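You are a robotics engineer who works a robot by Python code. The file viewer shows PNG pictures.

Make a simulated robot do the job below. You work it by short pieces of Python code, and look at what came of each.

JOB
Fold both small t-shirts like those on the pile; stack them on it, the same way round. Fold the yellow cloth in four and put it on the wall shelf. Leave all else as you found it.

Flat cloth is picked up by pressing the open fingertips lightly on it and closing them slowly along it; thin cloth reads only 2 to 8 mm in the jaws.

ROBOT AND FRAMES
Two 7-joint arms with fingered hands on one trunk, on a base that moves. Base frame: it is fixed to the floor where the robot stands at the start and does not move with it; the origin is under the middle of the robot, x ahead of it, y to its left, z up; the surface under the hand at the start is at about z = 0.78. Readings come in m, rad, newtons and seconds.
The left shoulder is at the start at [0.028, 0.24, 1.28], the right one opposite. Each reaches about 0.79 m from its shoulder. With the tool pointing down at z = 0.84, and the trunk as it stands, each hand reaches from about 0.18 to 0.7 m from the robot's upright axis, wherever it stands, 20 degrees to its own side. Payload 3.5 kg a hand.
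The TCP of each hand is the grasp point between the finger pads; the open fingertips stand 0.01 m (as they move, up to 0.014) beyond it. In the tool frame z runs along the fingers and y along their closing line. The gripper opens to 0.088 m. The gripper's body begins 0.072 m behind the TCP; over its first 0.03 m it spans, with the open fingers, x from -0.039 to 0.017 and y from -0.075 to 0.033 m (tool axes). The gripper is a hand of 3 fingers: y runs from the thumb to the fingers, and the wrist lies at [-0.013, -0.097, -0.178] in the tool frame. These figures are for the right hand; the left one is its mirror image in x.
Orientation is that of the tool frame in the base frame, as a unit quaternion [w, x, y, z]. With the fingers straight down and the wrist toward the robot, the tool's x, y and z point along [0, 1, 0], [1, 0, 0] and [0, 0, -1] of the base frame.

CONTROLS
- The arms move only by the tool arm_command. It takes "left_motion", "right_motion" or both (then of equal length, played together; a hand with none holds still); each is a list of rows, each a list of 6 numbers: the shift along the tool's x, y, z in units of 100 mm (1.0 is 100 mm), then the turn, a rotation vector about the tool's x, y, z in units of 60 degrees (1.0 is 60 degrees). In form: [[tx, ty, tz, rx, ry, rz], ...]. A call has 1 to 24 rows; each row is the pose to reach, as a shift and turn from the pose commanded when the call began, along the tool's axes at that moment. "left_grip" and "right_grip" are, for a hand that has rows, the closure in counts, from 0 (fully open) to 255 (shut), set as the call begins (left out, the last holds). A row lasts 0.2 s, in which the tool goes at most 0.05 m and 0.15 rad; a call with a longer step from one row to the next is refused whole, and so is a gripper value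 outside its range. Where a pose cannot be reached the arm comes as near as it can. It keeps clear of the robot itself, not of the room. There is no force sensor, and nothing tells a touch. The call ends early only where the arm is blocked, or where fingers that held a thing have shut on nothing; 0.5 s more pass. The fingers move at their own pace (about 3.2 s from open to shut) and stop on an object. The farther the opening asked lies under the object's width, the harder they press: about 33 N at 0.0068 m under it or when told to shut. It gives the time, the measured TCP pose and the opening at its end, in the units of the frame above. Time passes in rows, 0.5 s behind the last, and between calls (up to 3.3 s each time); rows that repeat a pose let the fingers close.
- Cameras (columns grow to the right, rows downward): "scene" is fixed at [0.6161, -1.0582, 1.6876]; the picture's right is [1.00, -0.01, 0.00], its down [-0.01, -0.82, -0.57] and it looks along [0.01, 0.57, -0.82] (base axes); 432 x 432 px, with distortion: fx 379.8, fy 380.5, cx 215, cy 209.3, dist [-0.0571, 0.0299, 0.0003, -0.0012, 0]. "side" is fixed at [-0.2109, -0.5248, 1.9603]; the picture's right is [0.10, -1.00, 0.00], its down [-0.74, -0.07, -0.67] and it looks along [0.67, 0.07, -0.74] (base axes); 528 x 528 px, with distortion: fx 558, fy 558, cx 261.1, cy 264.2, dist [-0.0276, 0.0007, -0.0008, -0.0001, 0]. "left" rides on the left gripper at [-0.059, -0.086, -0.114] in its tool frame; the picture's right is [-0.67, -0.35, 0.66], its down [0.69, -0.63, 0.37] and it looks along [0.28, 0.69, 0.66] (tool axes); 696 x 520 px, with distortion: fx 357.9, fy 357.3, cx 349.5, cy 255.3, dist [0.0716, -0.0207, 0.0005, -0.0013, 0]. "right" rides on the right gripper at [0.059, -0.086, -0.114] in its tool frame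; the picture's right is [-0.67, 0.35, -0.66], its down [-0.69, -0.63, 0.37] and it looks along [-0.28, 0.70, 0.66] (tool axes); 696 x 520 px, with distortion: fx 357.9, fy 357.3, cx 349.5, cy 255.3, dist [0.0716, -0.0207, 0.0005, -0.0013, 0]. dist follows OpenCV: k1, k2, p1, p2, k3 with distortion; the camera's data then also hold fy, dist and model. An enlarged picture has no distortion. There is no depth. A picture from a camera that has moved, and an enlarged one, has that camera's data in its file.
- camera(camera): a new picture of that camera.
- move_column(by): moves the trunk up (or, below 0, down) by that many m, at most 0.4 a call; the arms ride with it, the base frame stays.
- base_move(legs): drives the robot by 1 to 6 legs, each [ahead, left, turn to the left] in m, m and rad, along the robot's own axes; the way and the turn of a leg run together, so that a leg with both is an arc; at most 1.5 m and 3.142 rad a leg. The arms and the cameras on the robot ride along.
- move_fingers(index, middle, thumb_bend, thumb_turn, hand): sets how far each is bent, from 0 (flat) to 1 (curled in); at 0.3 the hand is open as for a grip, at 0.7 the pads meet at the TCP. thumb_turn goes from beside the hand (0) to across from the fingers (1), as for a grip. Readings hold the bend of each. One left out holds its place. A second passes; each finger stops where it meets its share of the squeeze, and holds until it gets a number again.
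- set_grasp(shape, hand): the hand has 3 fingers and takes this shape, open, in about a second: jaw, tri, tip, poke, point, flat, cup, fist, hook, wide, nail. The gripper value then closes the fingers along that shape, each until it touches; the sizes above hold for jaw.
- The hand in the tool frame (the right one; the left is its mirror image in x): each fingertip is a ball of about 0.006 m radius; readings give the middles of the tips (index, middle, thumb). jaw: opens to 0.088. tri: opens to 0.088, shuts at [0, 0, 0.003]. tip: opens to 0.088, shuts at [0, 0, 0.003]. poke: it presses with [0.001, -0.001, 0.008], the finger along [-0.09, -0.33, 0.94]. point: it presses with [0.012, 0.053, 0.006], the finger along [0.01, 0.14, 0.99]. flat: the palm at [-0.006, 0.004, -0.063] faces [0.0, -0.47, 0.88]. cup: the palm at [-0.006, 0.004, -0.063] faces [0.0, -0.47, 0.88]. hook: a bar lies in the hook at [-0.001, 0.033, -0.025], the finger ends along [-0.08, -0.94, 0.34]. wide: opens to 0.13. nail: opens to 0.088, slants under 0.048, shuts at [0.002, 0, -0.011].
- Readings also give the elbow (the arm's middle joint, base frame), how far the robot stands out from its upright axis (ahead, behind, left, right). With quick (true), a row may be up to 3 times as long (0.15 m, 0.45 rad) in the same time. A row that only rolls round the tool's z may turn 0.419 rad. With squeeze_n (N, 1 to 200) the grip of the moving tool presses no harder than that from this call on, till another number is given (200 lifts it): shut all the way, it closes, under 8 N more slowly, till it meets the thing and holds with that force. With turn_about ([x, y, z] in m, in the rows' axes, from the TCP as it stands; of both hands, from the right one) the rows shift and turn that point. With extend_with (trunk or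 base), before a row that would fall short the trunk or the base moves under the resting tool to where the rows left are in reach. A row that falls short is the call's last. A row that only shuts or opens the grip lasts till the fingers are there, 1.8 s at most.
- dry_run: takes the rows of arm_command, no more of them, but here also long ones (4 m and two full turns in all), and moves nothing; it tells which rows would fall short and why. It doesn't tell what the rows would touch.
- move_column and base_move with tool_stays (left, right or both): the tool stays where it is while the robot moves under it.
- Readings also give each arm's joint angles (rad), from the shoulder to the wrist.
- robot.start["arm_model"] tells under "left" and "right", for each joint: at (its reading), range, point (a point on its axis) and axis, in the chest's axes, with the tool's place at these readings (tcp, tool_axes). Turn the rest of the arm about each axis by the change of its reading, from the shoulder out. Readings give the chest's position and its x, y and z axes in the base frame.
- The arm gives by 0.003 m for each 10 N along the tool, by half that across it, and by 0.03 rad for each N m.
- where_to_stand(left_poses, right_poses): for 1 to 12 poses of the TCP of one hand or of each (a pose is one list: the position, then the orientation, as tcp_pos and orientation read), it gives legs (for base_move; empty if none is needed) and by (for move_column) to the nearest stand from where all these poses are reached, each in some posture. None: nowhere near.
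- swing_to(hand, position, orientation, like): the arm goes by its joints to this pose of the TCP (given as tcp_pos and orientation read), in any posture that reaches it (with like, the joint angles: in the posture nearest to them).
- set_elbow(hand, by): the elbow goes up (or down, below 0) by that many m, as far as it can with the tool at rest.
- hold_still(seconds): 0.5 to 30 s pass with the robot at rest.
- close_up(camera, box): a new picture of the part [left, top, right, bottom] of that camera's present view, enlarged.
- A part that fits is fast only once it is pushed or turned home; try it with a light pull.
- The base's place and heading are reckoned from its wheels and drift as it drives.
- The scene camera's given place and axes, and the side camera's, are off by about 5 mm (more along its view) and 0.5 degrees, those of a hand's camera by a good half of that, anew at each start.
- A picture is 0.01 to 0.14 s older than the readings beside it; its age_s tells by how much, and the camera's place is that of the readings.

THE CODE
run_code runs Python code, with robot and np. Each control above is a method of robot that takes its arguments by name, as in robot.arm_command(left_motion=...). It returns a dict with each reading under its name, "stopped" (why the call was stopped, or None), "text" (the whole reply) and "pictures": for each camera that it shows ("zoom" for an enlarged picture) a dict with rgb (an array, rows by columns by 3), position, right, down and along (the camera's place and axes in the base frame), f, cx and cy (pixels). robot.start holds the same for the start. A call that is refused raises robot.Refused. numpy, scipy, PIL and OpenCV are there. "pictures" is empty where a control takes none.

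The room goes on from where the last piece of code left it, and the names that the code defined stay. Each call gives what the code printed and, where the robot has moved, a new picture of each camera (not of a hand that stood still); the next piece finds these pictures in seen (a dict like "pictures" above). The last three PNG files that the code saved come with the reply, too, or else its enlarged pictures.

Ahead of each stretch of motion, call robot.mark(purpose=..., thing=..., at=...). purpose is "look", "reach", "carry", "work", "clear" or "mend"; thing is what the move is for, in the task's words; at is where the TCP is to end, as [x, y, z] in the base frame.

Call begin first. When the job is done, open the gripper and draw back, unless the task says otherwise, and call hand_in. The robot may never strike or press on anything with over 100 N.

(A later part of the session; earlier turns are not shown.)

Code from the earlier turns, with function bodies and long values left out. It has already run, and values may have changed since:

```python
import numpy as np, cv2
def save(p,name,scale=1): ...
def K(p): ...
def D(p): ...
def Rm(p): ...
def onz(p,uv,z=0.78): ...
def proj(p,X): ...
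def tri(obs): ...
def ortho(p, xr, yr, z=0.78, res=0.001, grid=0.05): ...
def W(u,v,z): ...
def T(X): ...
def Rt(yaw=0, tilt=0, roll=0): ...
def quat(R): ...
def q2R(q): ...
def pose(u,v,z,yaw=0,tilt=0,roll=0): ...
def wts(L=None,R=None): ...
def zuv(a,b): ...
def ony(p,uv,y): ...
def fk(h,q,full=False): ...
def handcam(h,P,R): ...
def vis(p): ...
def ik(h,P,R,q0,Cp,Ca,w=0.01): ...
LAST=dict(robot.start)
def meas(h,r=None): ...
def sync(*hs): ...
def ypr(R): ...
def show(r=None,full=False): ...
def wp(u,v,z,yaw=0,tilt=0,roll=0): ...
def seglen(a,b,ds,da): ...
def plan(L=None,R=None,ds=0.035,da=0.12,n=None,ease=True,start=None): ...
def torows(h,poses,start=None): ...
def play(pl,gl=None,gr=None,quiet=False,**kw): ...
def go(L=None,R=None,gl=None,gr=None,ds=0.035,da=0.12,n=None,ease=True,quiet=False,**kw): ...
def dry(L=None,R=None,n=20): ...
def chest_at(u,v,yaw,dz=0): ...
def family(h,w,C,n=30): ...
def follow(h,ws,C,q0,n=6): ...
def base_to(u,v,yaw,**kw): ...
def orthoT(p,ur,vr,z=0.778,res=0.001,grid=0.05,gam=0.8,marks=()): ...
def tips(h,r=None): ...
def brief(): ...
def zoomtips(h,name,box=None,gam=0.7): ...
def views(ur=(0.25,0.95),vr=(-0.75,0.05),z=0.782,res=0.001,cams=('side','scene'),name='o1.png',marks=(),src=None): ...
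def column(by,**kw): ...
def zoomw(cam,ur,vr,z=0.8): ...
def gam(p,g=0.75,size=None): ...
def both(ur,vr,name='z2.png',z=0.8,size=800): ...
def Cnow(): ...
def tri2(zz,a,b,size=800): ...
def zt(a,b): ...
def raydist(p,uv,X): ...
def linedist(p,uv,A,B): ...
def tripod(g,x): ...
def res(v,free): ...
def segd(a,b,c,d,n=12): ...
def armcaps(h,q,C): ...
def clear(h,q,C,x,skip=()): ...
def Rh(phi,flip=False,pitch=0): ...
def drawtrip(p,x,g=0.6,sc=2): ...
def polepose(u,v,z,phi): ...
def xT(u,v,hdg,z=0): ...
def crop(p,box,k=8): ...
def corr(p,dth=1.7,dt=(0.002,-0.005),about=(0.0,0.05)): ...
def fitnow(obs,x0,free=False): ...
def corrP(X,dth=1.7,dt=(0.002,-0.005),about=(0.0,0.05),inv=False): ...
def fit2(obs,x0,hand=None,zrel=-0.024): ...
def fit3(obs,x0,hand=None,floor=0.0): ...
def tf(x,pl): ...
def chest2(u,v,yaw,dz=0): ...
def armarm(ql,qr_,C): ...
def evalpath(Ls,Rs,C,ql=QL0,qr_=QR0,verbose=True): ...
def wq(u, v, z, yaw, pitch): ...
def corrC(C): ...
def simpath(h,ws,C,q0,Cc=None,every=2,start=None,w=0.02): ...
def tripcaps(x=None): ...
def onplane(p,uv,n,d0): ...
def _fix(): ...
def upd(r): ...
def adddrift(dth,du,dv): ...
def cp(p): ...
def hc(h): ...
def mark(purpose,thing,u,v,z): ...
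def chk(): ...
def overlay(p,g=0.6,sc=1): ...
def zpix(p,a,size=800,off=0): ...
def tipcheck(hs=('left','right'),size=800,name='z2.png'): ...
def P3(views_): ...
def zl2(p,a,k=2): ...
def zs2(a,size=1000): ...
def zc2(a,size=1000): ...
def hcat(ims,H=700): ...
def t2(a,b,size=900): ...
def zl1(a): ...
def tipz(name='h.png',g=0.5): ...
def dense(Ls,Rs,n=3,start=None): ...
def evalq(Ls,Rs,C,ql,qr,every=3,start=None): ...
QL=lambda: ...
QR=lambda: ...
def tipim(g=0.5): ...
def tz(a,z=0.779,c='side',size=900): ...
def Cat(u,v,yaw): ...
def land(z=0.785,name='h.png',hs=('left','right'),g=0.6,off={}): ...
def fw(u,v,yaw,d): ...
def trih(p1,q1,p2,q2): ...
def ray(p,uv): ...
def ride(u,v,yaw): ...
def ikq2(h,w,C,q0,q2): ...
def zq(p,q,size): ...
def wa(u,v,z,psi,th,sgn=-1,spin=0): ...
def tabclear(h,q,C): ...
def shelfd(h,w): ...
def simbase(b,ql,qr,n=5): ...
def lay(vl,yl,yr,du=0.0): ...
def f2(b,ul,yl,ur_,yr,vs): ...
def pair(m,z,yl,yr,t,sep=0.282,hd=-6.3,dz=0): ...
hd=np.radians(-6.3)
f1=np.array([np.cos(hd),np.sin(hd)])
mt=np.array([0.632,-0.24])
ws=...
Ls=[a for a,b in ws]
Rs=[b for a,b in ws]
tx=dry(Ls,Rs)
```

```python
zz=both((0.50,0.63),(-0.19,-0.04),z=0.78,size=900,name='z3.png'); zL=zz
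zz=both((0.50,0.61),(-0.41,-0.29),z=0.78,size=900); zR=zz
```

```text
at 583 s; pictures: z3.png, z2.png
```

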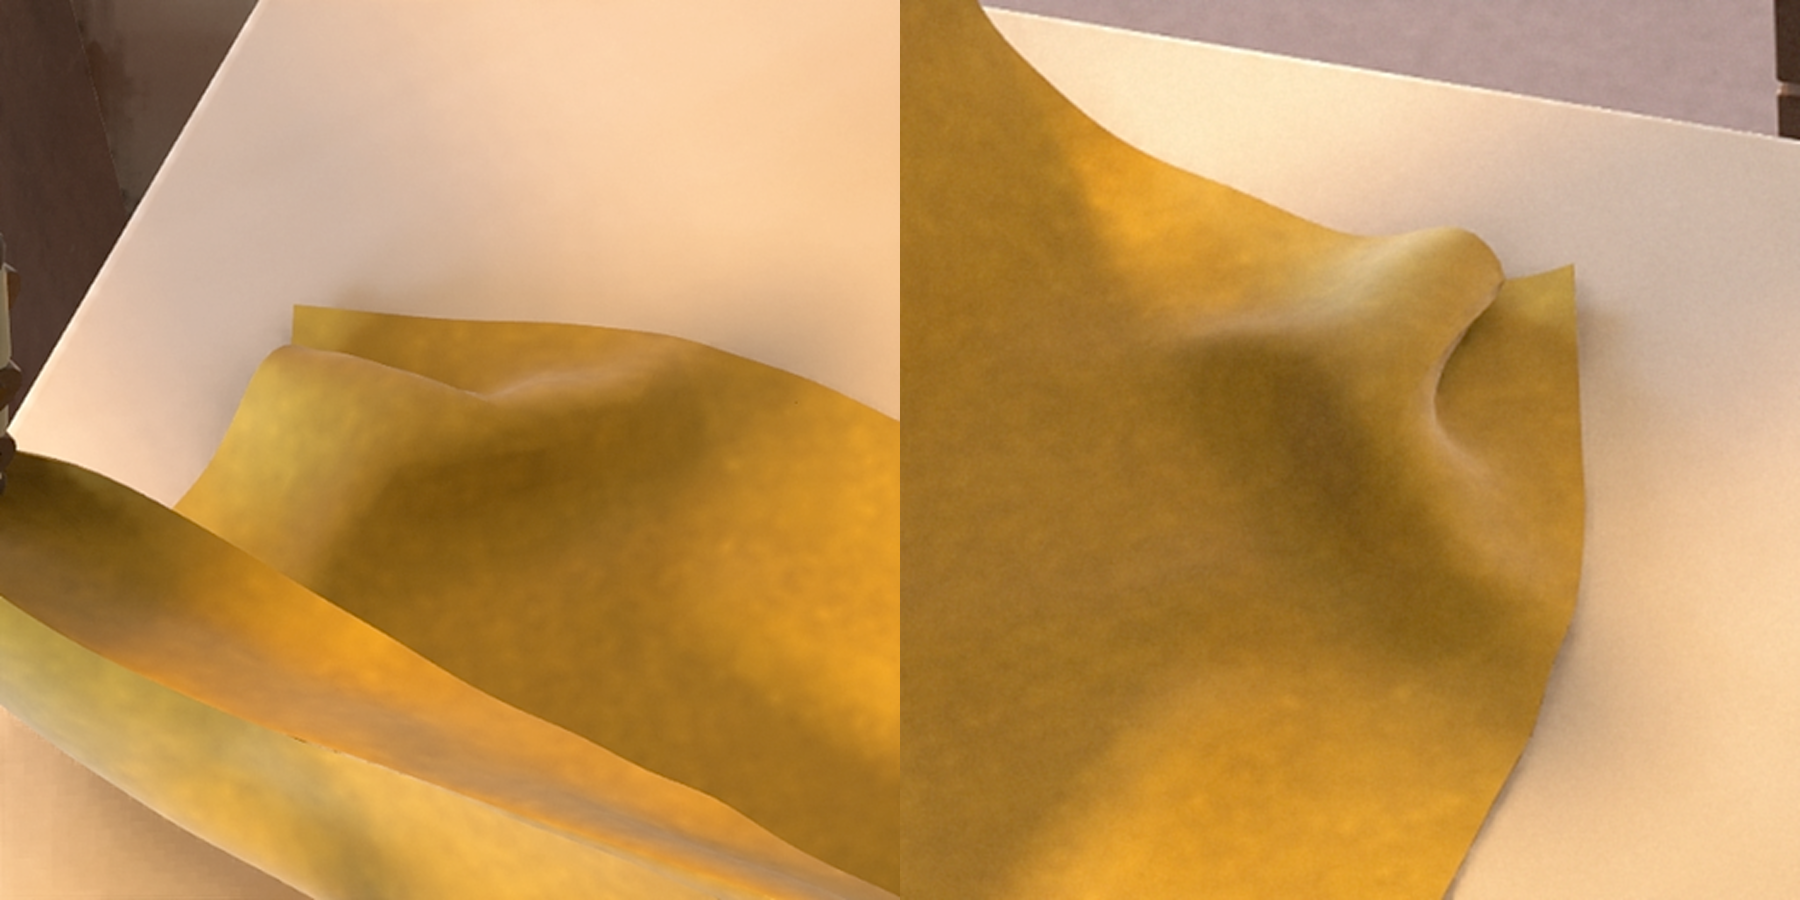

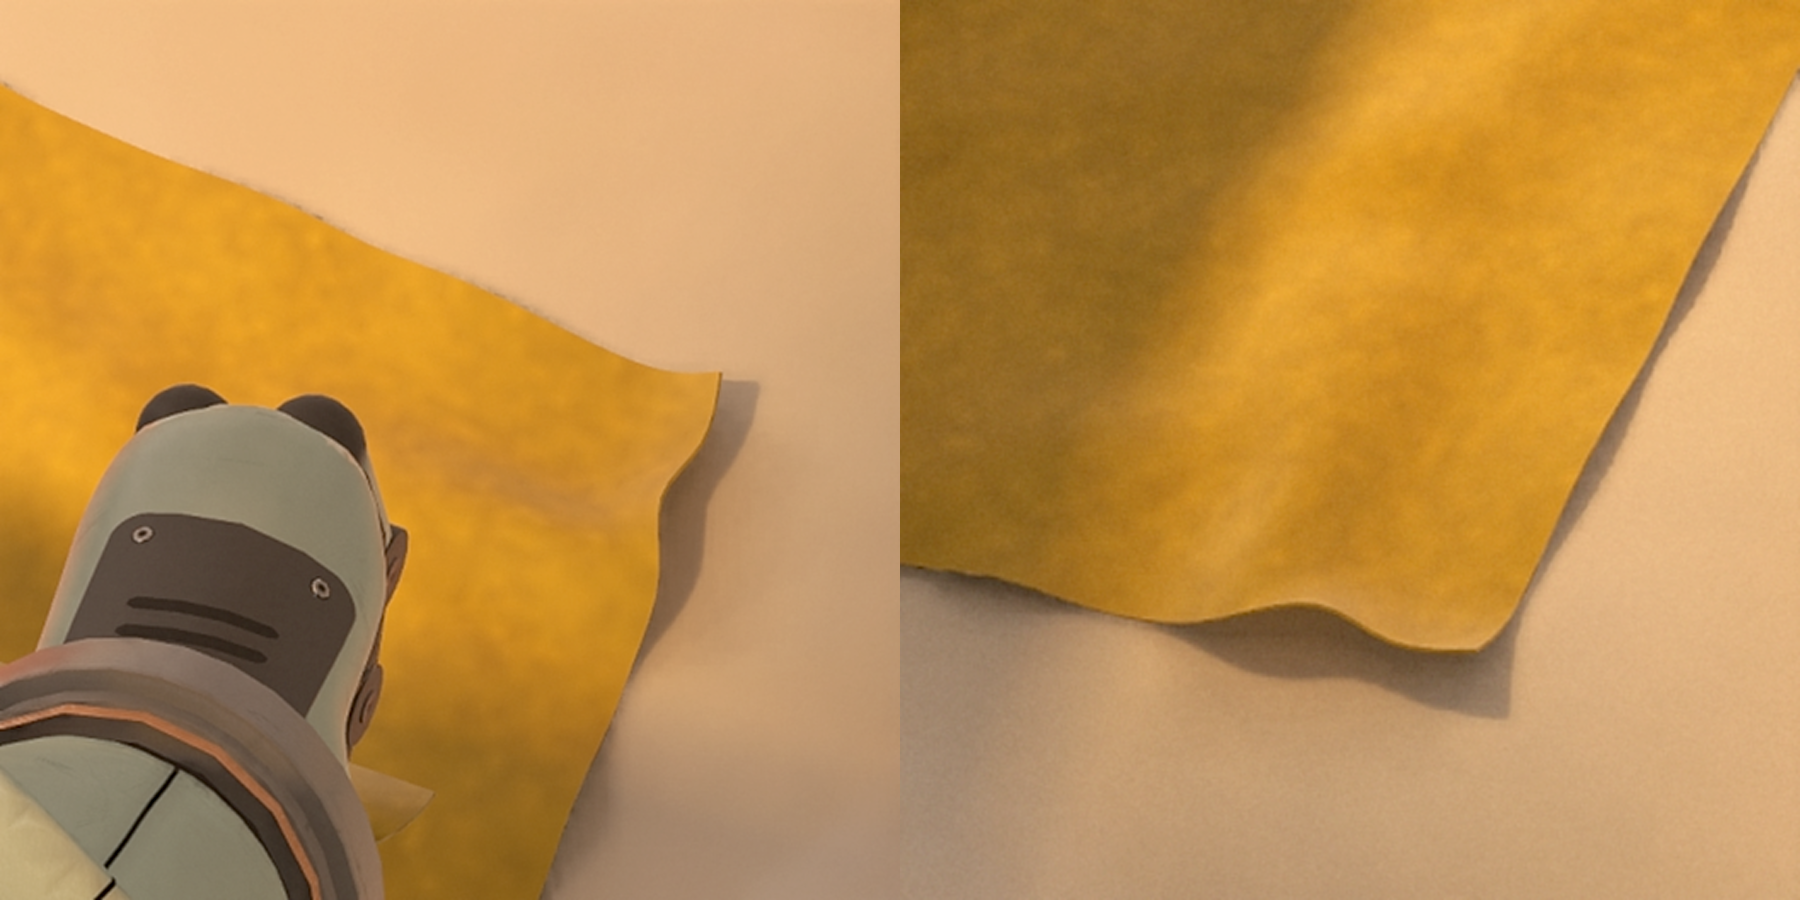

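```python
zz=zL; print('corner',t2((294,305),(1574,264),900),'ridge top',t2((275,349),(1455,228),900))
zz=zR; print('corner R',t2((722,372),(1479,650),900))
ws=[pair(mt-0.215*f1+[0,-0.005],0.898,-27,3,10,0.286),pair(mt-0.238*f1+[0,-0.01],0.888,-30,4,9,0.286)]
Ls=[a for a,b in ws];Rs=[b for a,b in ws]
evalq(Ls,Rs,Cnow(),np.array(LAST['left_joint angles']),np.array(LAST['right_joint angles']))
print(dry(Ls,Rs))
```

```text
corner ([0.59, -0.062, 0.782], 0.002) ridge top ([0.57, -0.07, 0.796], 0.0012)
corner R ([0.582, -0.385, 0.788], 0.0017)
 L [ 0.44 -0.08  0.9 ] e0.000 [ 1.4  0.9 -1.6  2.4  0.9 -1.7  2.3] el [0.43 0.24 1.14] tab 0.19 | R [ 0.4  -0.36  0.9 ] e0.000 [ 0.2  0.6 -0.2  2.4  1.  -1.7  0.9] el [ 0.05 -0.49  0.91] trip 0.10 tab 0.19 | aa 0.176 cam/cam
 L [ 0.41 -0.08  0.89] e0.000 [ 1.4  0.9 -1.6  2.4  0.9 -1.7  2.3] el [0.43 0.24 1.13] tab 0.18 | R [ 0.38 -0.37  0.89] e0.000 [ 0.1  0.7 -0.1  2.4  1.  -1.7  0.9] el [ 0.03 -0.49  0.91] trip 0.08 tab 0.19 | aa 0.184 cam/cam
every row is in reach
left fingertips at the last pose, as now bent (base frame): [[0.378, -0.178, 0.885], [0.387, -0.168, 0.885], [0.374, -0.169, 0.883]]
right fingertips at the last pose, as now bent (base frame): [[0.281, -0.44, 0.885], [0.279, -0.452, 0.885], [0.27, -0.442, 0.883]]
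at 583 s; pictures: scene, side
```

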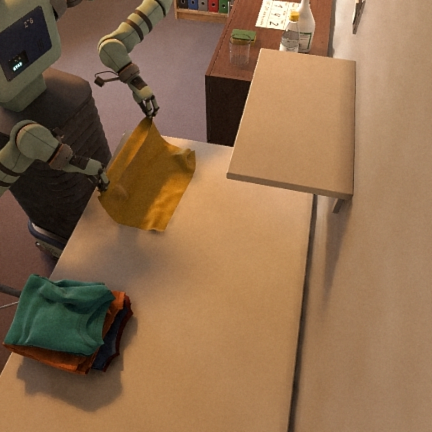

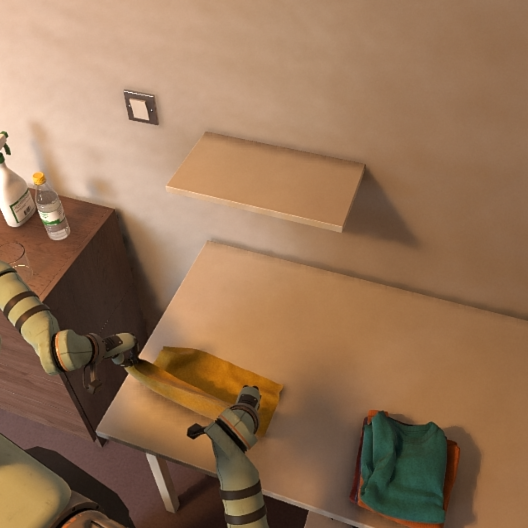

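```python
mark('mend','yellow cloth',0.50,-0.37,1.035)
ws=[pair(mt-0.165*f1,0.975,-24,1,16,0.286),pair(mt-0.122*f1,1.036,-22,0,23,0.286)]
Ls=[a for a,b in ws];Rs=[b for a,b in ws]
tx=dry(Ls,Rs); print(tx[:60])
if tx.startswith('every'):
    r=go(Ls,Rs,ds=0.035); chk()
    print(LAST['left_fingertips'],LAST['right_fingertips'])
    zz=both((0.46,0.64),(-0.40,-0.04),z=0.80,size=950)
```

```text
every row is in reach
left fingertips at the last pose, as n
t 584.7 stopped: None
  left uvz [ 0.5264 -0.0847  1.0361] ypr [-22.1  22.9   0.1] w 0.0 cmd-meas [ 0.0001  0.0002 -0.0001] elbow [0.42 0.27 1.22] q [1.66, 1.06, -1.43, 2.32, 1.03, -1.61, 2.15]
  right uvz [ 0.4948 -0.3686  1.0363] ypr [ 0.2 23.  -0.3] w 0.0 cmd-meas [ 0.0003 -0.0001 -0.0003] elbow [ 0.17 -0.5   0.96] q [0.64, 0.63, -0.1, 2.26, 1.08, -1.85, 1.05]
  base [ 0.024 -0.062] -11.8 chest [ 0.039 -0.066  1.157] out [0.55, 0.26, 0.47, 0.46] trunk [-0.234, 0.221]
trip R (np.float64(0.165), 'upper5') L (np.float64(0.595), 'cam5') tab 0.303 0.147 aa (np.float64(0.1668632934210647), 'cam/cam')
[[-0.0043, 0.0003, 0.0027], [0.0099, -0.0012, 0.0031], [-0.0003, -0.0095, 0.0028]] [[0.002, 0.0009, 0.0034], [-0.0102, 0.0005, 0.0029], [-0.0024, -0.0089, 0.0041]]
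at 585 s; pictures: scene, right, left, side, z2.png
```

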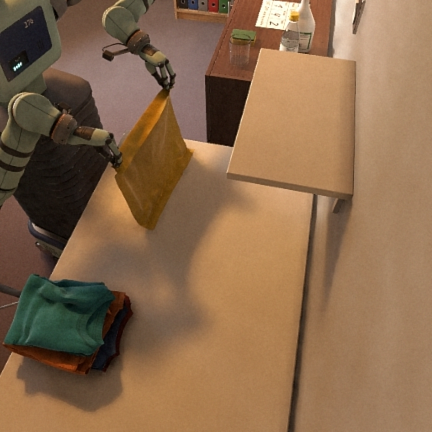

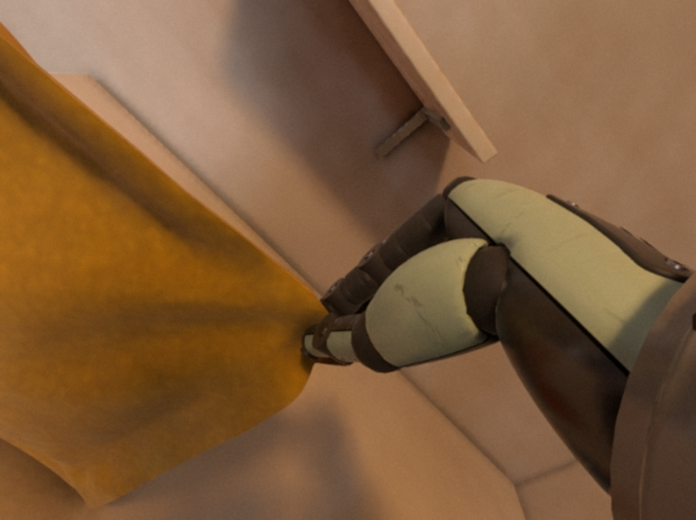

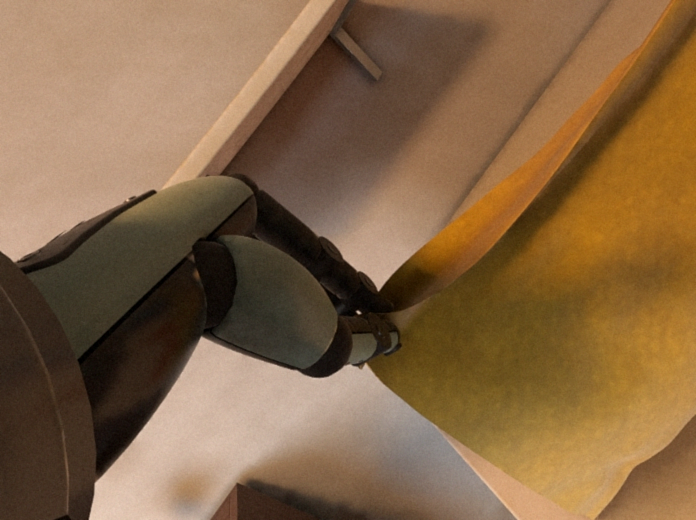

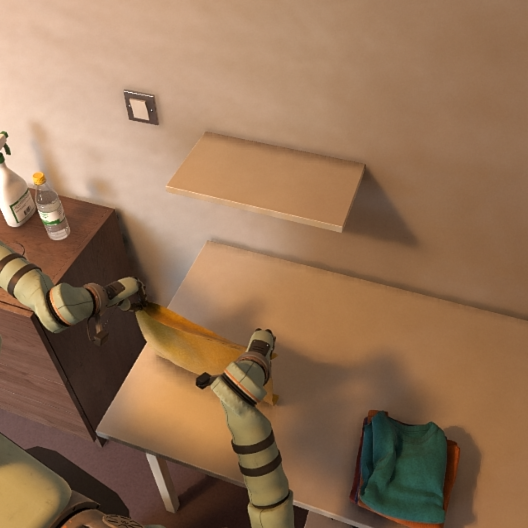

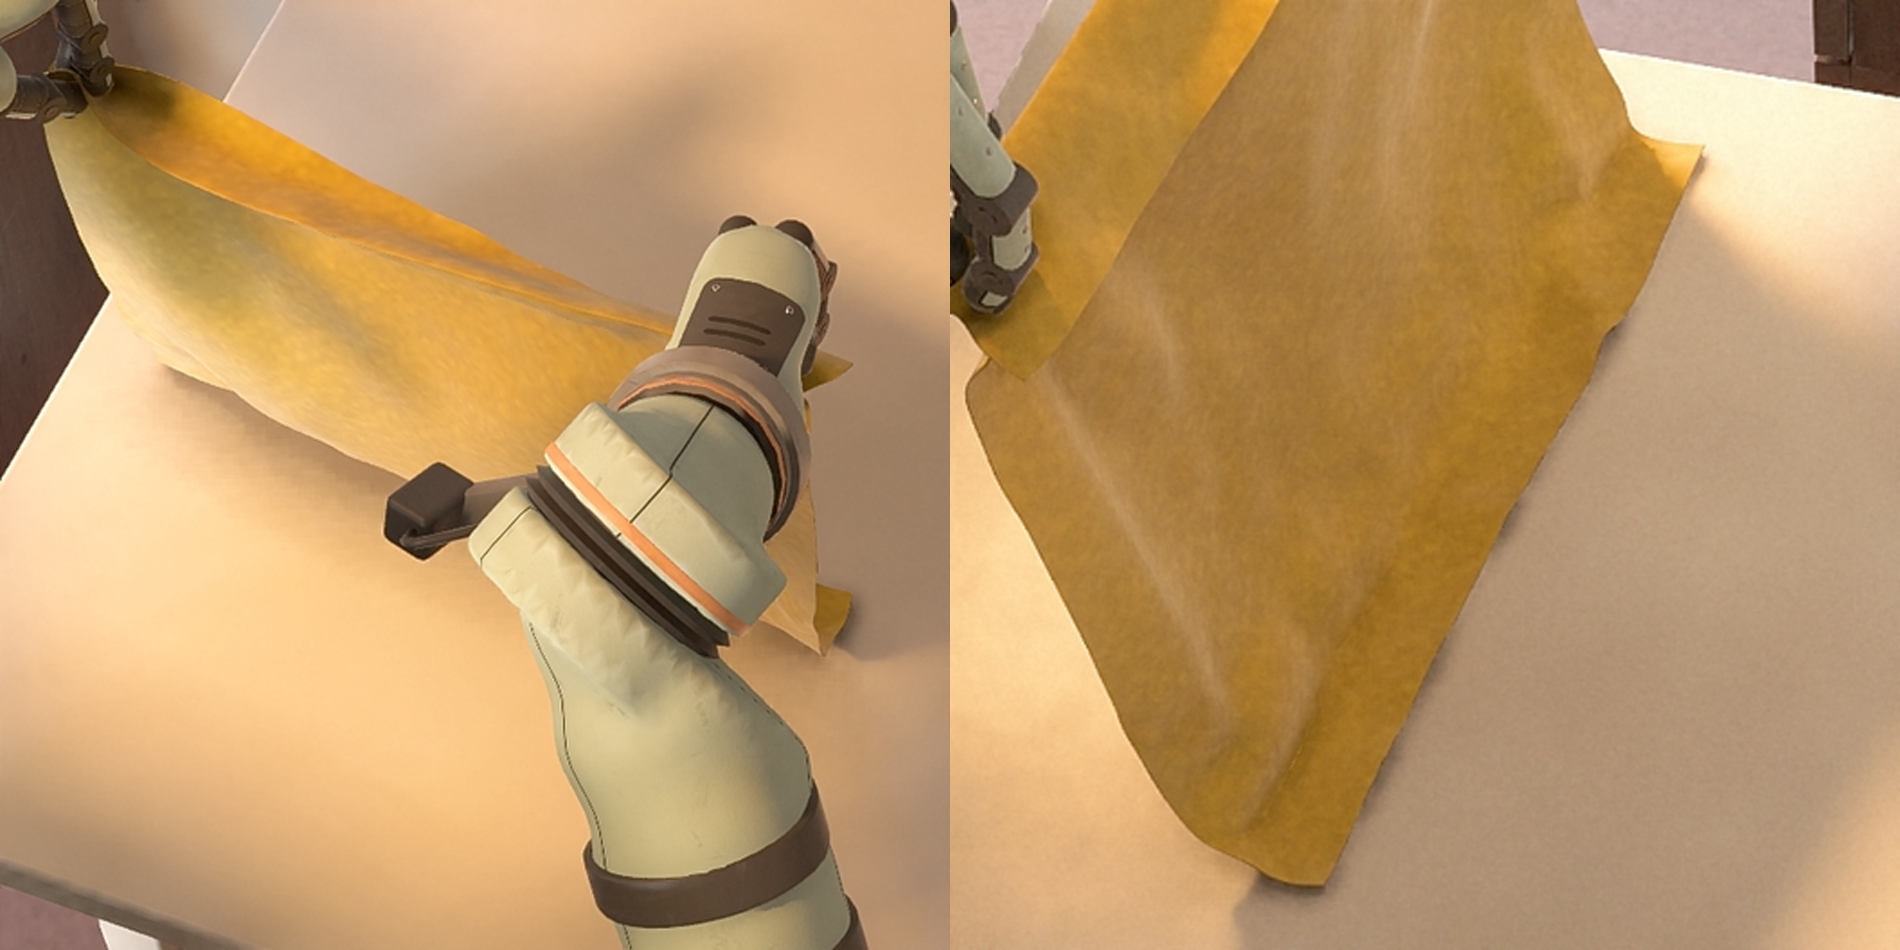

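```python
mark('work','yellow cloth',0.53,-0.37,0.80)
ws=[pair(mt-0.18*f1,0.977,-26,2,16,0.286),pair(mt-0.232*f1+[0,-0.004],0.912,-30,4,10,0.286)]
Ls=[a for a,b in ws];Rs=[b for a,b in ws]
evalq(Ls,Rs,Cnow(),np.array(LAST['left_joint angles']),np.array(LAST['right_joint angles']))
tx=dry(Ls,Rs); print(tx[:60])
if tx.startswith('every'):
    r=go(Ls,Rs,ds=0.03); chk()
    print(LAST['left_fingertips'],LAST['right_fingertips'])
    zz=both((0.44,0.62),(-0.40,-0.04),z=0.78,size=950)
```

```text
L [ 0.47 -0.08  0.98] e0.000 [ 1.6  1.  -1.5  2.4  1.  -1.7  2.2] el [0.43 0.26 1.19] tab 0.26 | R [ 0.44 -0.36  0.98] e0.000 [ 0.4  0.7 -0.1  2.4  1.1 -1.9  1. ] el [ 0.11 -0.5   0.93] trip 0.13 tab 0.18 | aa 0.177 cam/cam
 L [ 0.42 -0.08  0.91] e0.000 [ 1.4  0.9 -1.6  2.5  0.9 -1.7  2.3] el [0.43 0.25 1.14] tab 0.21 | R [ 0.39 -0.36  0.91] e0.000 [ 0.2  0.7 -0.1  2.4  1.1 -1.8  0.9] el [ 0.05 -0.49  0.91] trip 0.09 tab 0.20 | aa 0.185 cam/cam
every row is in reach
left fingertips at the last pose, as n
t 587.2 stopped: None
  left uvz [ 0.4169 -0.077   0.9117] ypr [-30.    9.8  -0.1] w 0.0 cmd-meas [0.0002 0.0006 0.0003] elbow [0.43 0.25 1.15] q [1.45, 0.92, -1.6, 2.48, 0.91, -1.71, 2.27]
  right uvz [ 0.3854 -0.36    0.9121] ypr [3.9 9.9 0.1] w 0.0 cmd-meas [ 0.0003 -0.0006 -0.0001] elbow [ 0.05 -0.49  0.91] q [0.2, 0.65, -0.12, 2.45, 1.05, -1.78, 0.95]
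  base [ 0.024 -0.062] -11.8 chest [ 0.038 -0.066  1.157] out [0.45, 0.26, 0.46, 0.49] trunk [-0.234, 0.221]
trip R (np.float64(0.092), 'upper0') L (np.float64(0.57), 'cam5') tab 0.207 0.204 aa (np.float64(0.1837516746384473), 'cam/cam')
[[-0.0043, 0.0003, 0.0027], [0.0099, -0.0012, 0.0031], [-0.0003, -0.0095, 0.0028]] [[0.002, 0.0009, 0.0034], [-0.0102, 0.0005, 0.0029], [-0.0024, -0.0089, 0.0041]]
at 587 s; pictures: scene, right, left, side, z2.png
```

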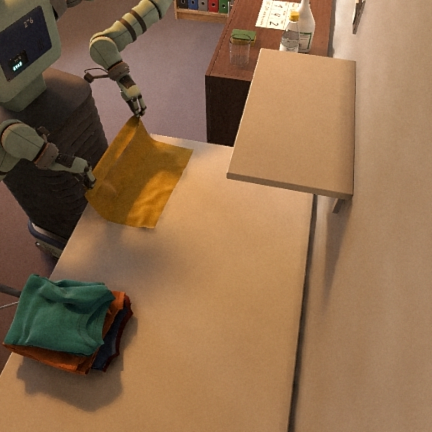

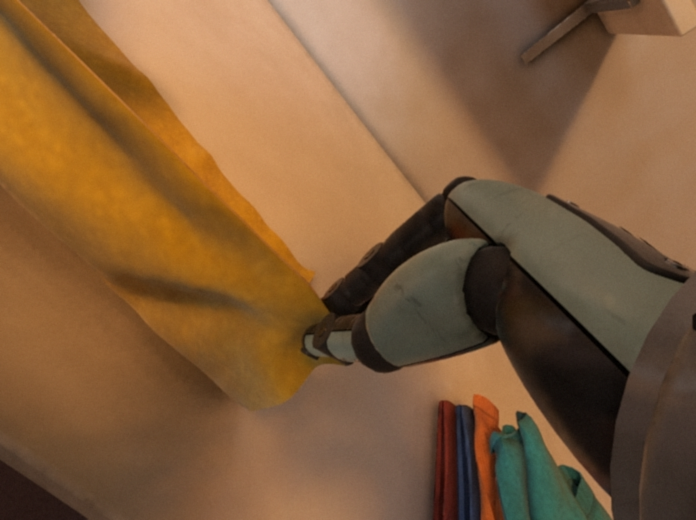

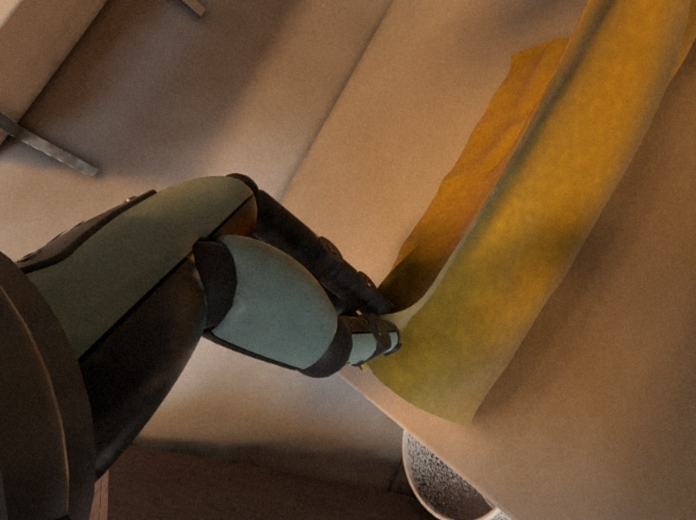

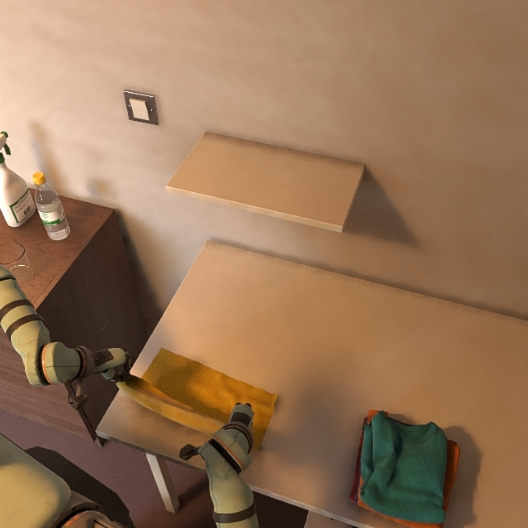

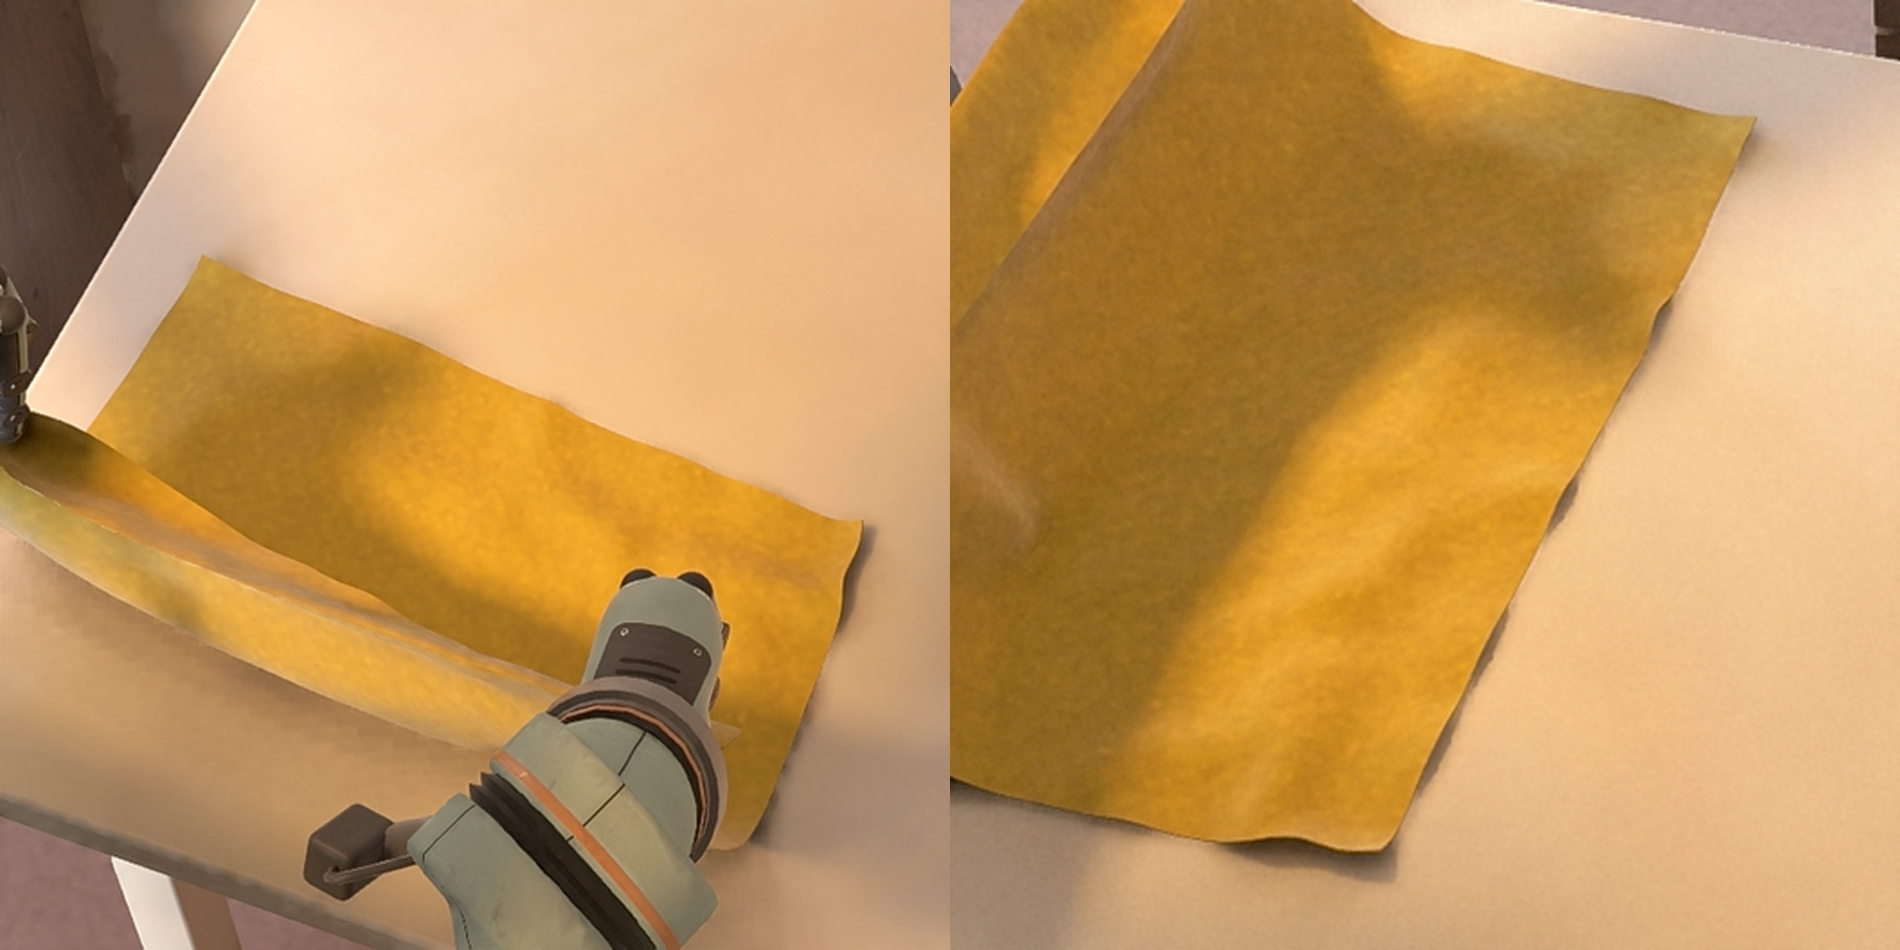

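```python
print('B',t2((203,255),(1757,117),950),'A',t2((863,520),(1383,850),950))
print('side edge pts', T(onz(zz['side'],(np.array([88,428])+.5)*zz['side']['rgb'].shape[0]/950-.5,0.776)).round(3), T(onz(zz['side'],(np.array([762,820])+.5)*zz['side']['rgb'].shape[0]/950-.5,0.776)).round(3))
zz=both((0.34,0.50),(-0.40,-0.05),z=0.88,size=950)
```

```text
B ([0.586, -0.059, 0.782], 0.002) A ([0.553, -0.38, 0.788], 0.0017)
side edge pts [ 0.488 -0.053  0.776] [ 0.417 -0.384  0.776]
at 587 s; pictures: z2.png
```

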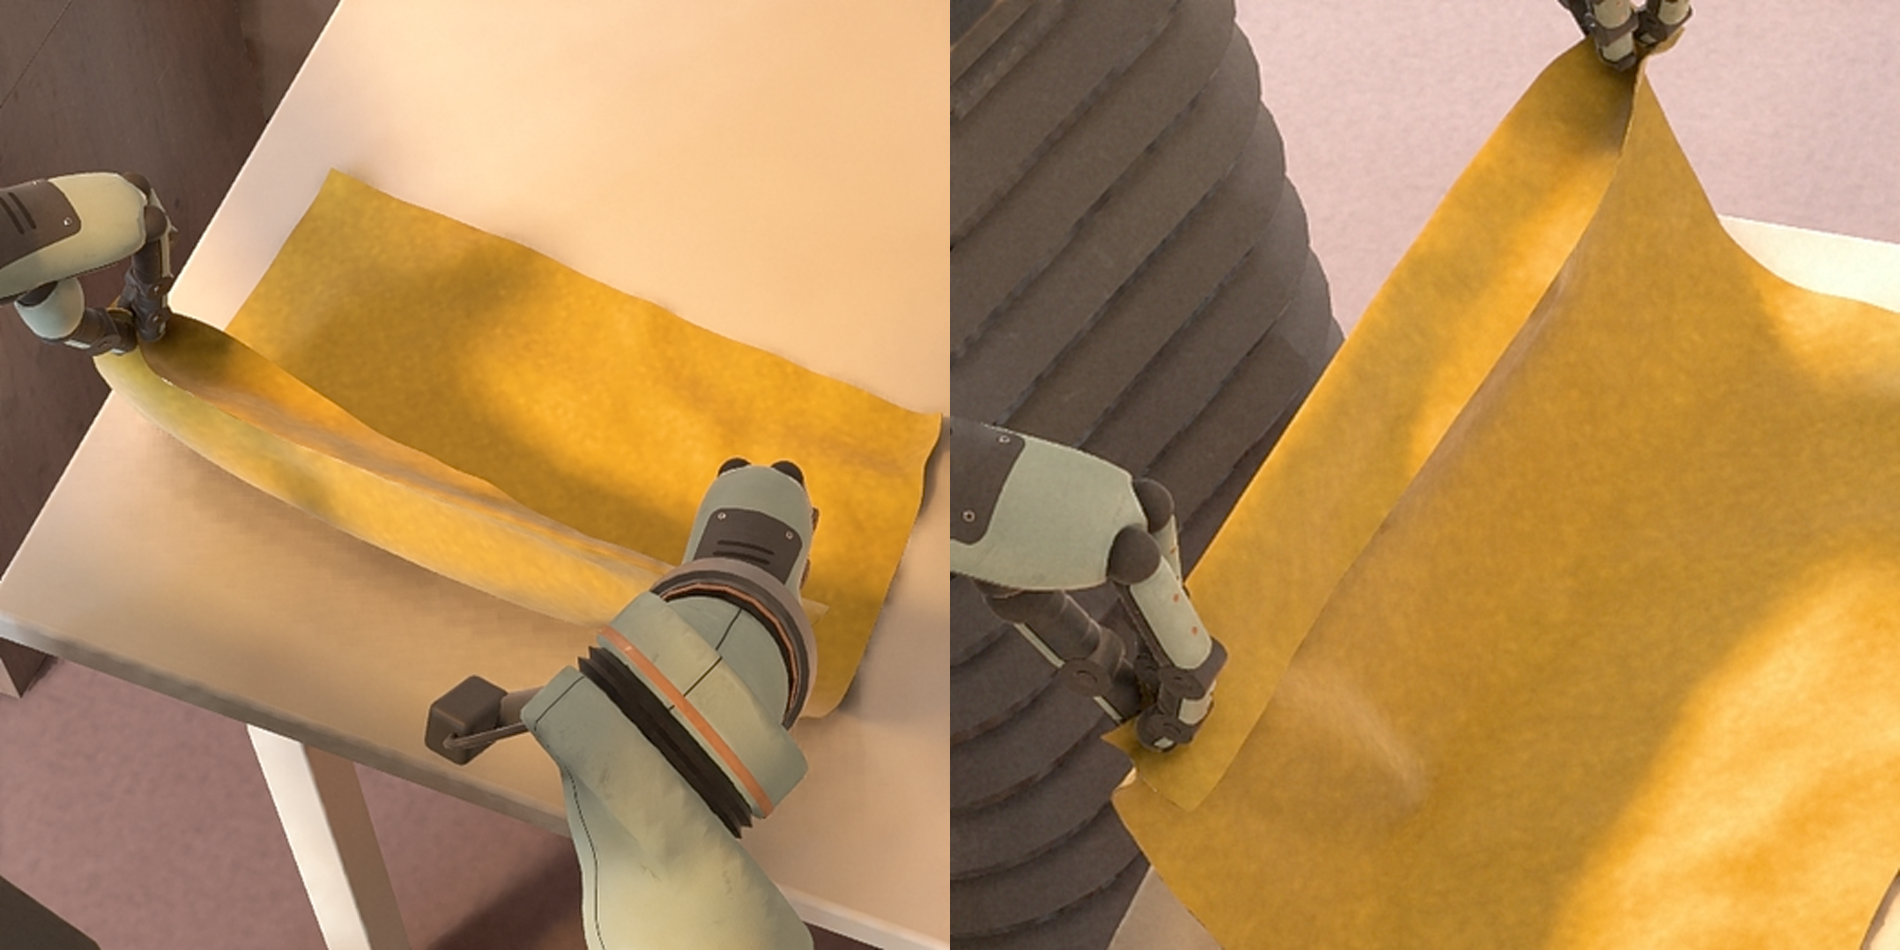

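```python
FL=np.array([0.525,-0.0715]); FR=np.array([0.499,-0.356])
def arcw(d,z,yl,yr,t): return wp(*(FL-d*f1),z,yl,t),wp(*(FR-d*f1),z,yr,t)
ws=[arcw(0.07,0.90,-26,2,13),arcw(0.03,0.88,-22,-1,17),arcw(0.003,0.852,-19,-3,20)]
Ls=[a for a,b in ws];Rs=[b for a,b in ws]
tx=dry(Ls,Rs); print(tx[:60])
if tx.startswith('every'):
    r=go(Ls,Rs,ds=0.025); chk()
    zz=both((0.42,0.62),(-0.40,-0.04),z=0.80,size=950)
    land(0.783)
```

```text
every row is in reach
left fingertips at the last pose, as n
t 589.3 stopped: None
  left uvz [ 0.5217 -0.0719  0.8517] ypr [-18.9  20.   -0.2] w 0.0 cmd-meas [0.0003 0.0007 0.0003] elbow [0.42 0.25 1.1 ] q [1.29, 0.87, -1.63, 2.12, 0.54, -1.57, 2.3]
  right uvz [ 0.4956 -0.3549  0.8516] ypr [-2.7 20.  -0.1] w 0.0 cmd-meas [ 0.0004 -0.0008  0.0004] elbow [ 0.09 -0.45  0.89] q [0.3, 0.47, -0.3, 2.05, 0.5, -1.28, 0.8]
  base [ 0.024 -0.062] -11.8 chest [ 0.038 -0.066  1.158] out [0.55, 0.26, 0.46, 0.43] trunk [-0.234, 0.221]
trip R (np.float64(0.14), 'upper0') L (np.float64(0.627), 'cam0') tab 0.125 0.125 aa (np.float64(0.15167005751438442), 'cam/cam')
at 590 s; pictures: scene, right, left, side, z2.png, h.png
```

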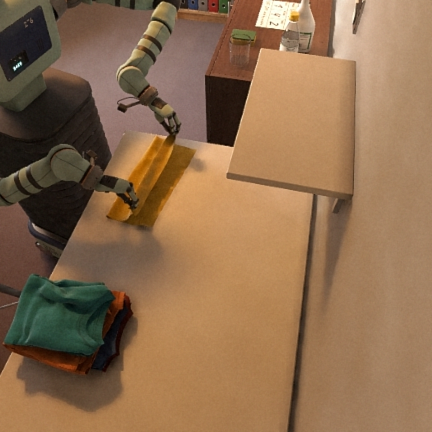

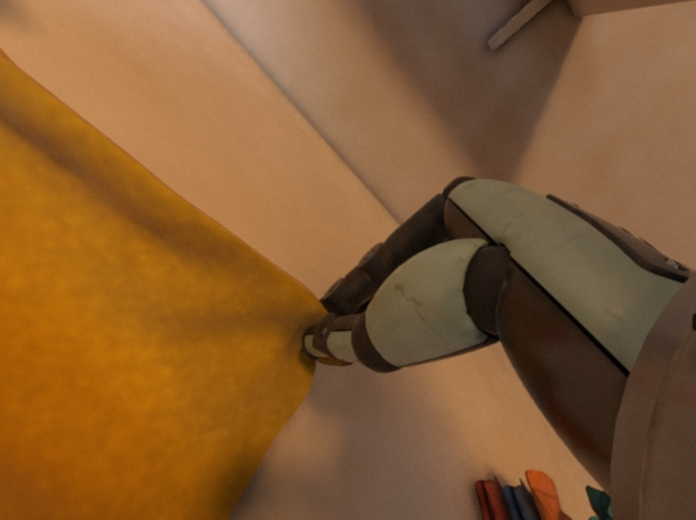

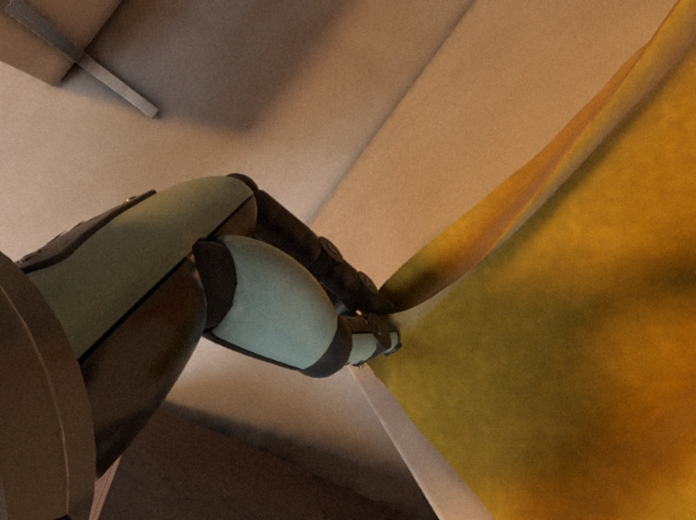

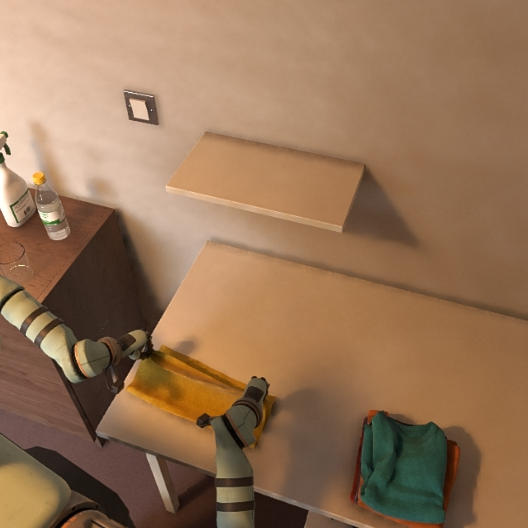

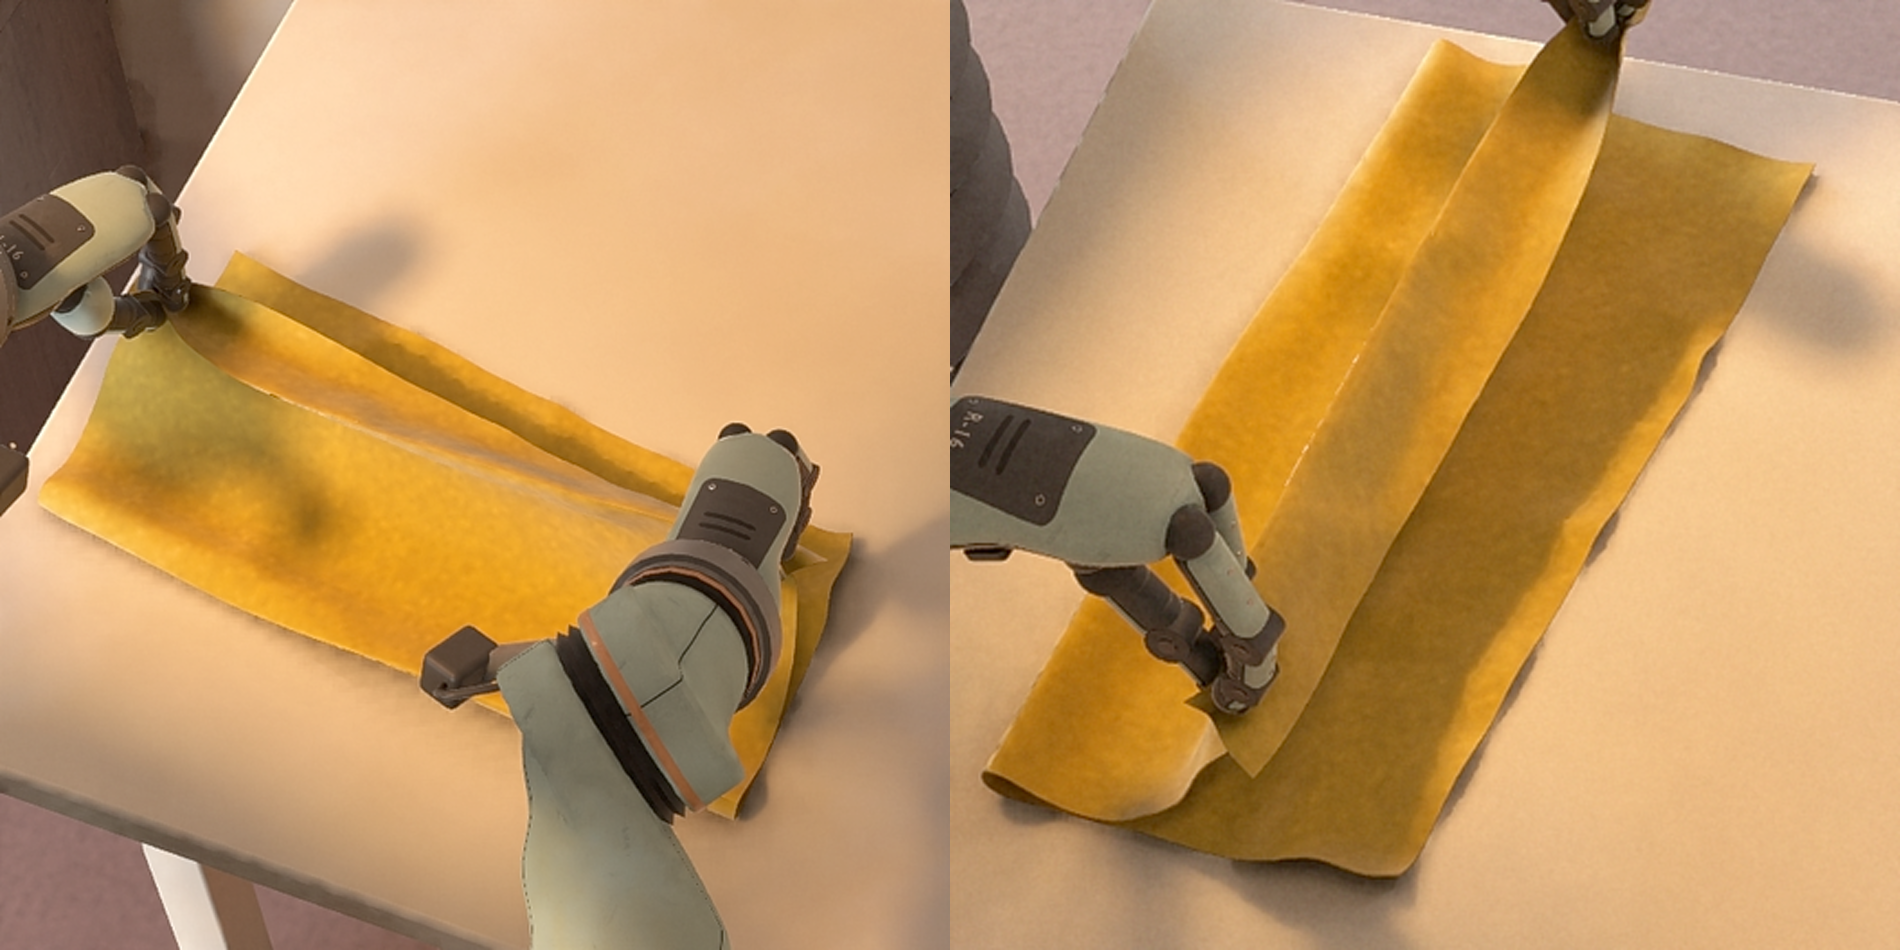

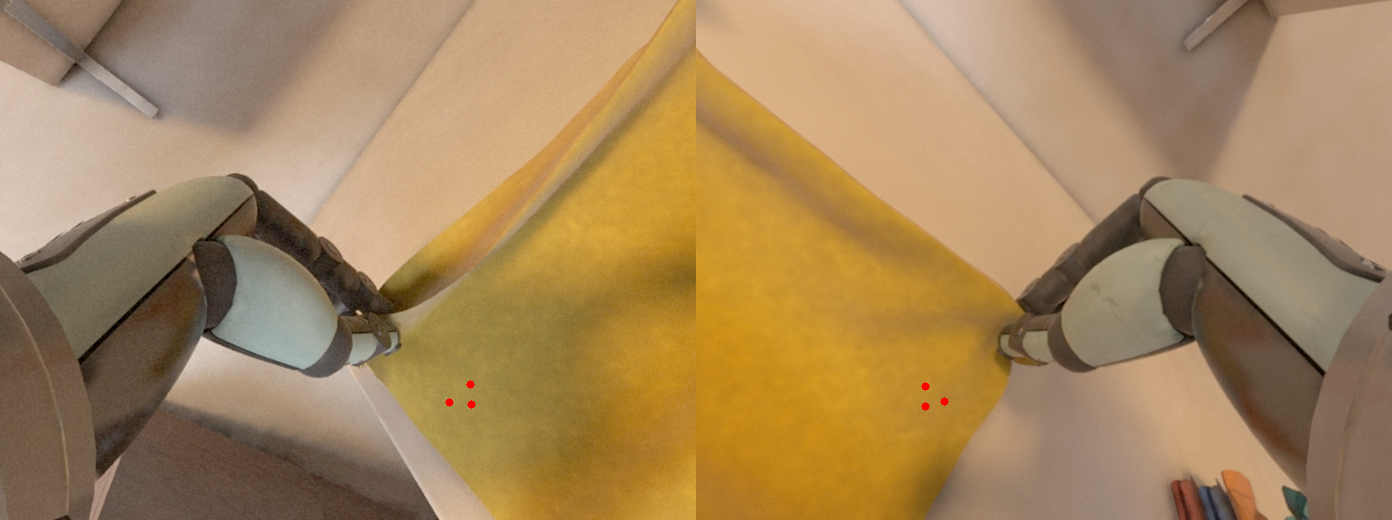

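```python
print('foldL',t2((40,494),(1443,42),950),'foldR',t2((735,818),(985,775),950))
print('B',t2((237,251),(1817,164),950),'A',t2((853,533),(1403,875),950),'D',t2((828,561),(1253,777),950))
# edge of strip: epipolar search
na=zz['side']['rgb'].shape[0]; nb=zz['scene']['rgb'].shape[0]
def curve_tri(a,curve,size=950):
    best=None; cv=np.array(curve,float)
    for i in range(len(cv)-1):
        for s in np.linspace(0,1,25):
            b=cv[i]*(1-s)+cv[i+1]*s; X,e=t2(a,b,size)
            if best is None or e<best[1]: best=(X,e)
    return best
edge=[(1620,80),(1590,190),(1530,310),(1460,435),(1380,570),(1300,700),(1253,777)]
for a in [(300,330),(420,392),(560,462),(660,505)]: print('edge',curve_tri(a,edge))
ridge=[(1560,35),(1490,130),(1420,255),(1355,360),(1300,460),(1245,560)]
for a in [(260,392),(400,440),(560,500)]: print('ridge',curve_tri(a,ridge))
```

```text
foldL ([0.449, -0.034, 0.787], 0.0026) foldR ([0.408, -0.372, 0.788], 0.0022)
B ([0.595, -0.057, 0.782], 0.0024) A ([0.546, -0.377, 0.787], 0.002) D ([0.507, -0.379, 0.831], 0.0014)
edge ([0.537, -0.125, 0.83], 0.0001)
edge ([0.529, -0.185, 0.822], 0.0004)
edge ([0.519, -0.254, 0.819], 0.0002)
edge ([0.513, -0.302, 0.82], 0.0004)
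ridge ([0.499, -0.125, 0.838], 0.0002)
ridge ([0.494, -0.193, 0.843], 0.0002)
ridge ([0.488, -0.268, 0.847], 0.0003)
at 590 s; pictures: none, as the robot has not moved
```

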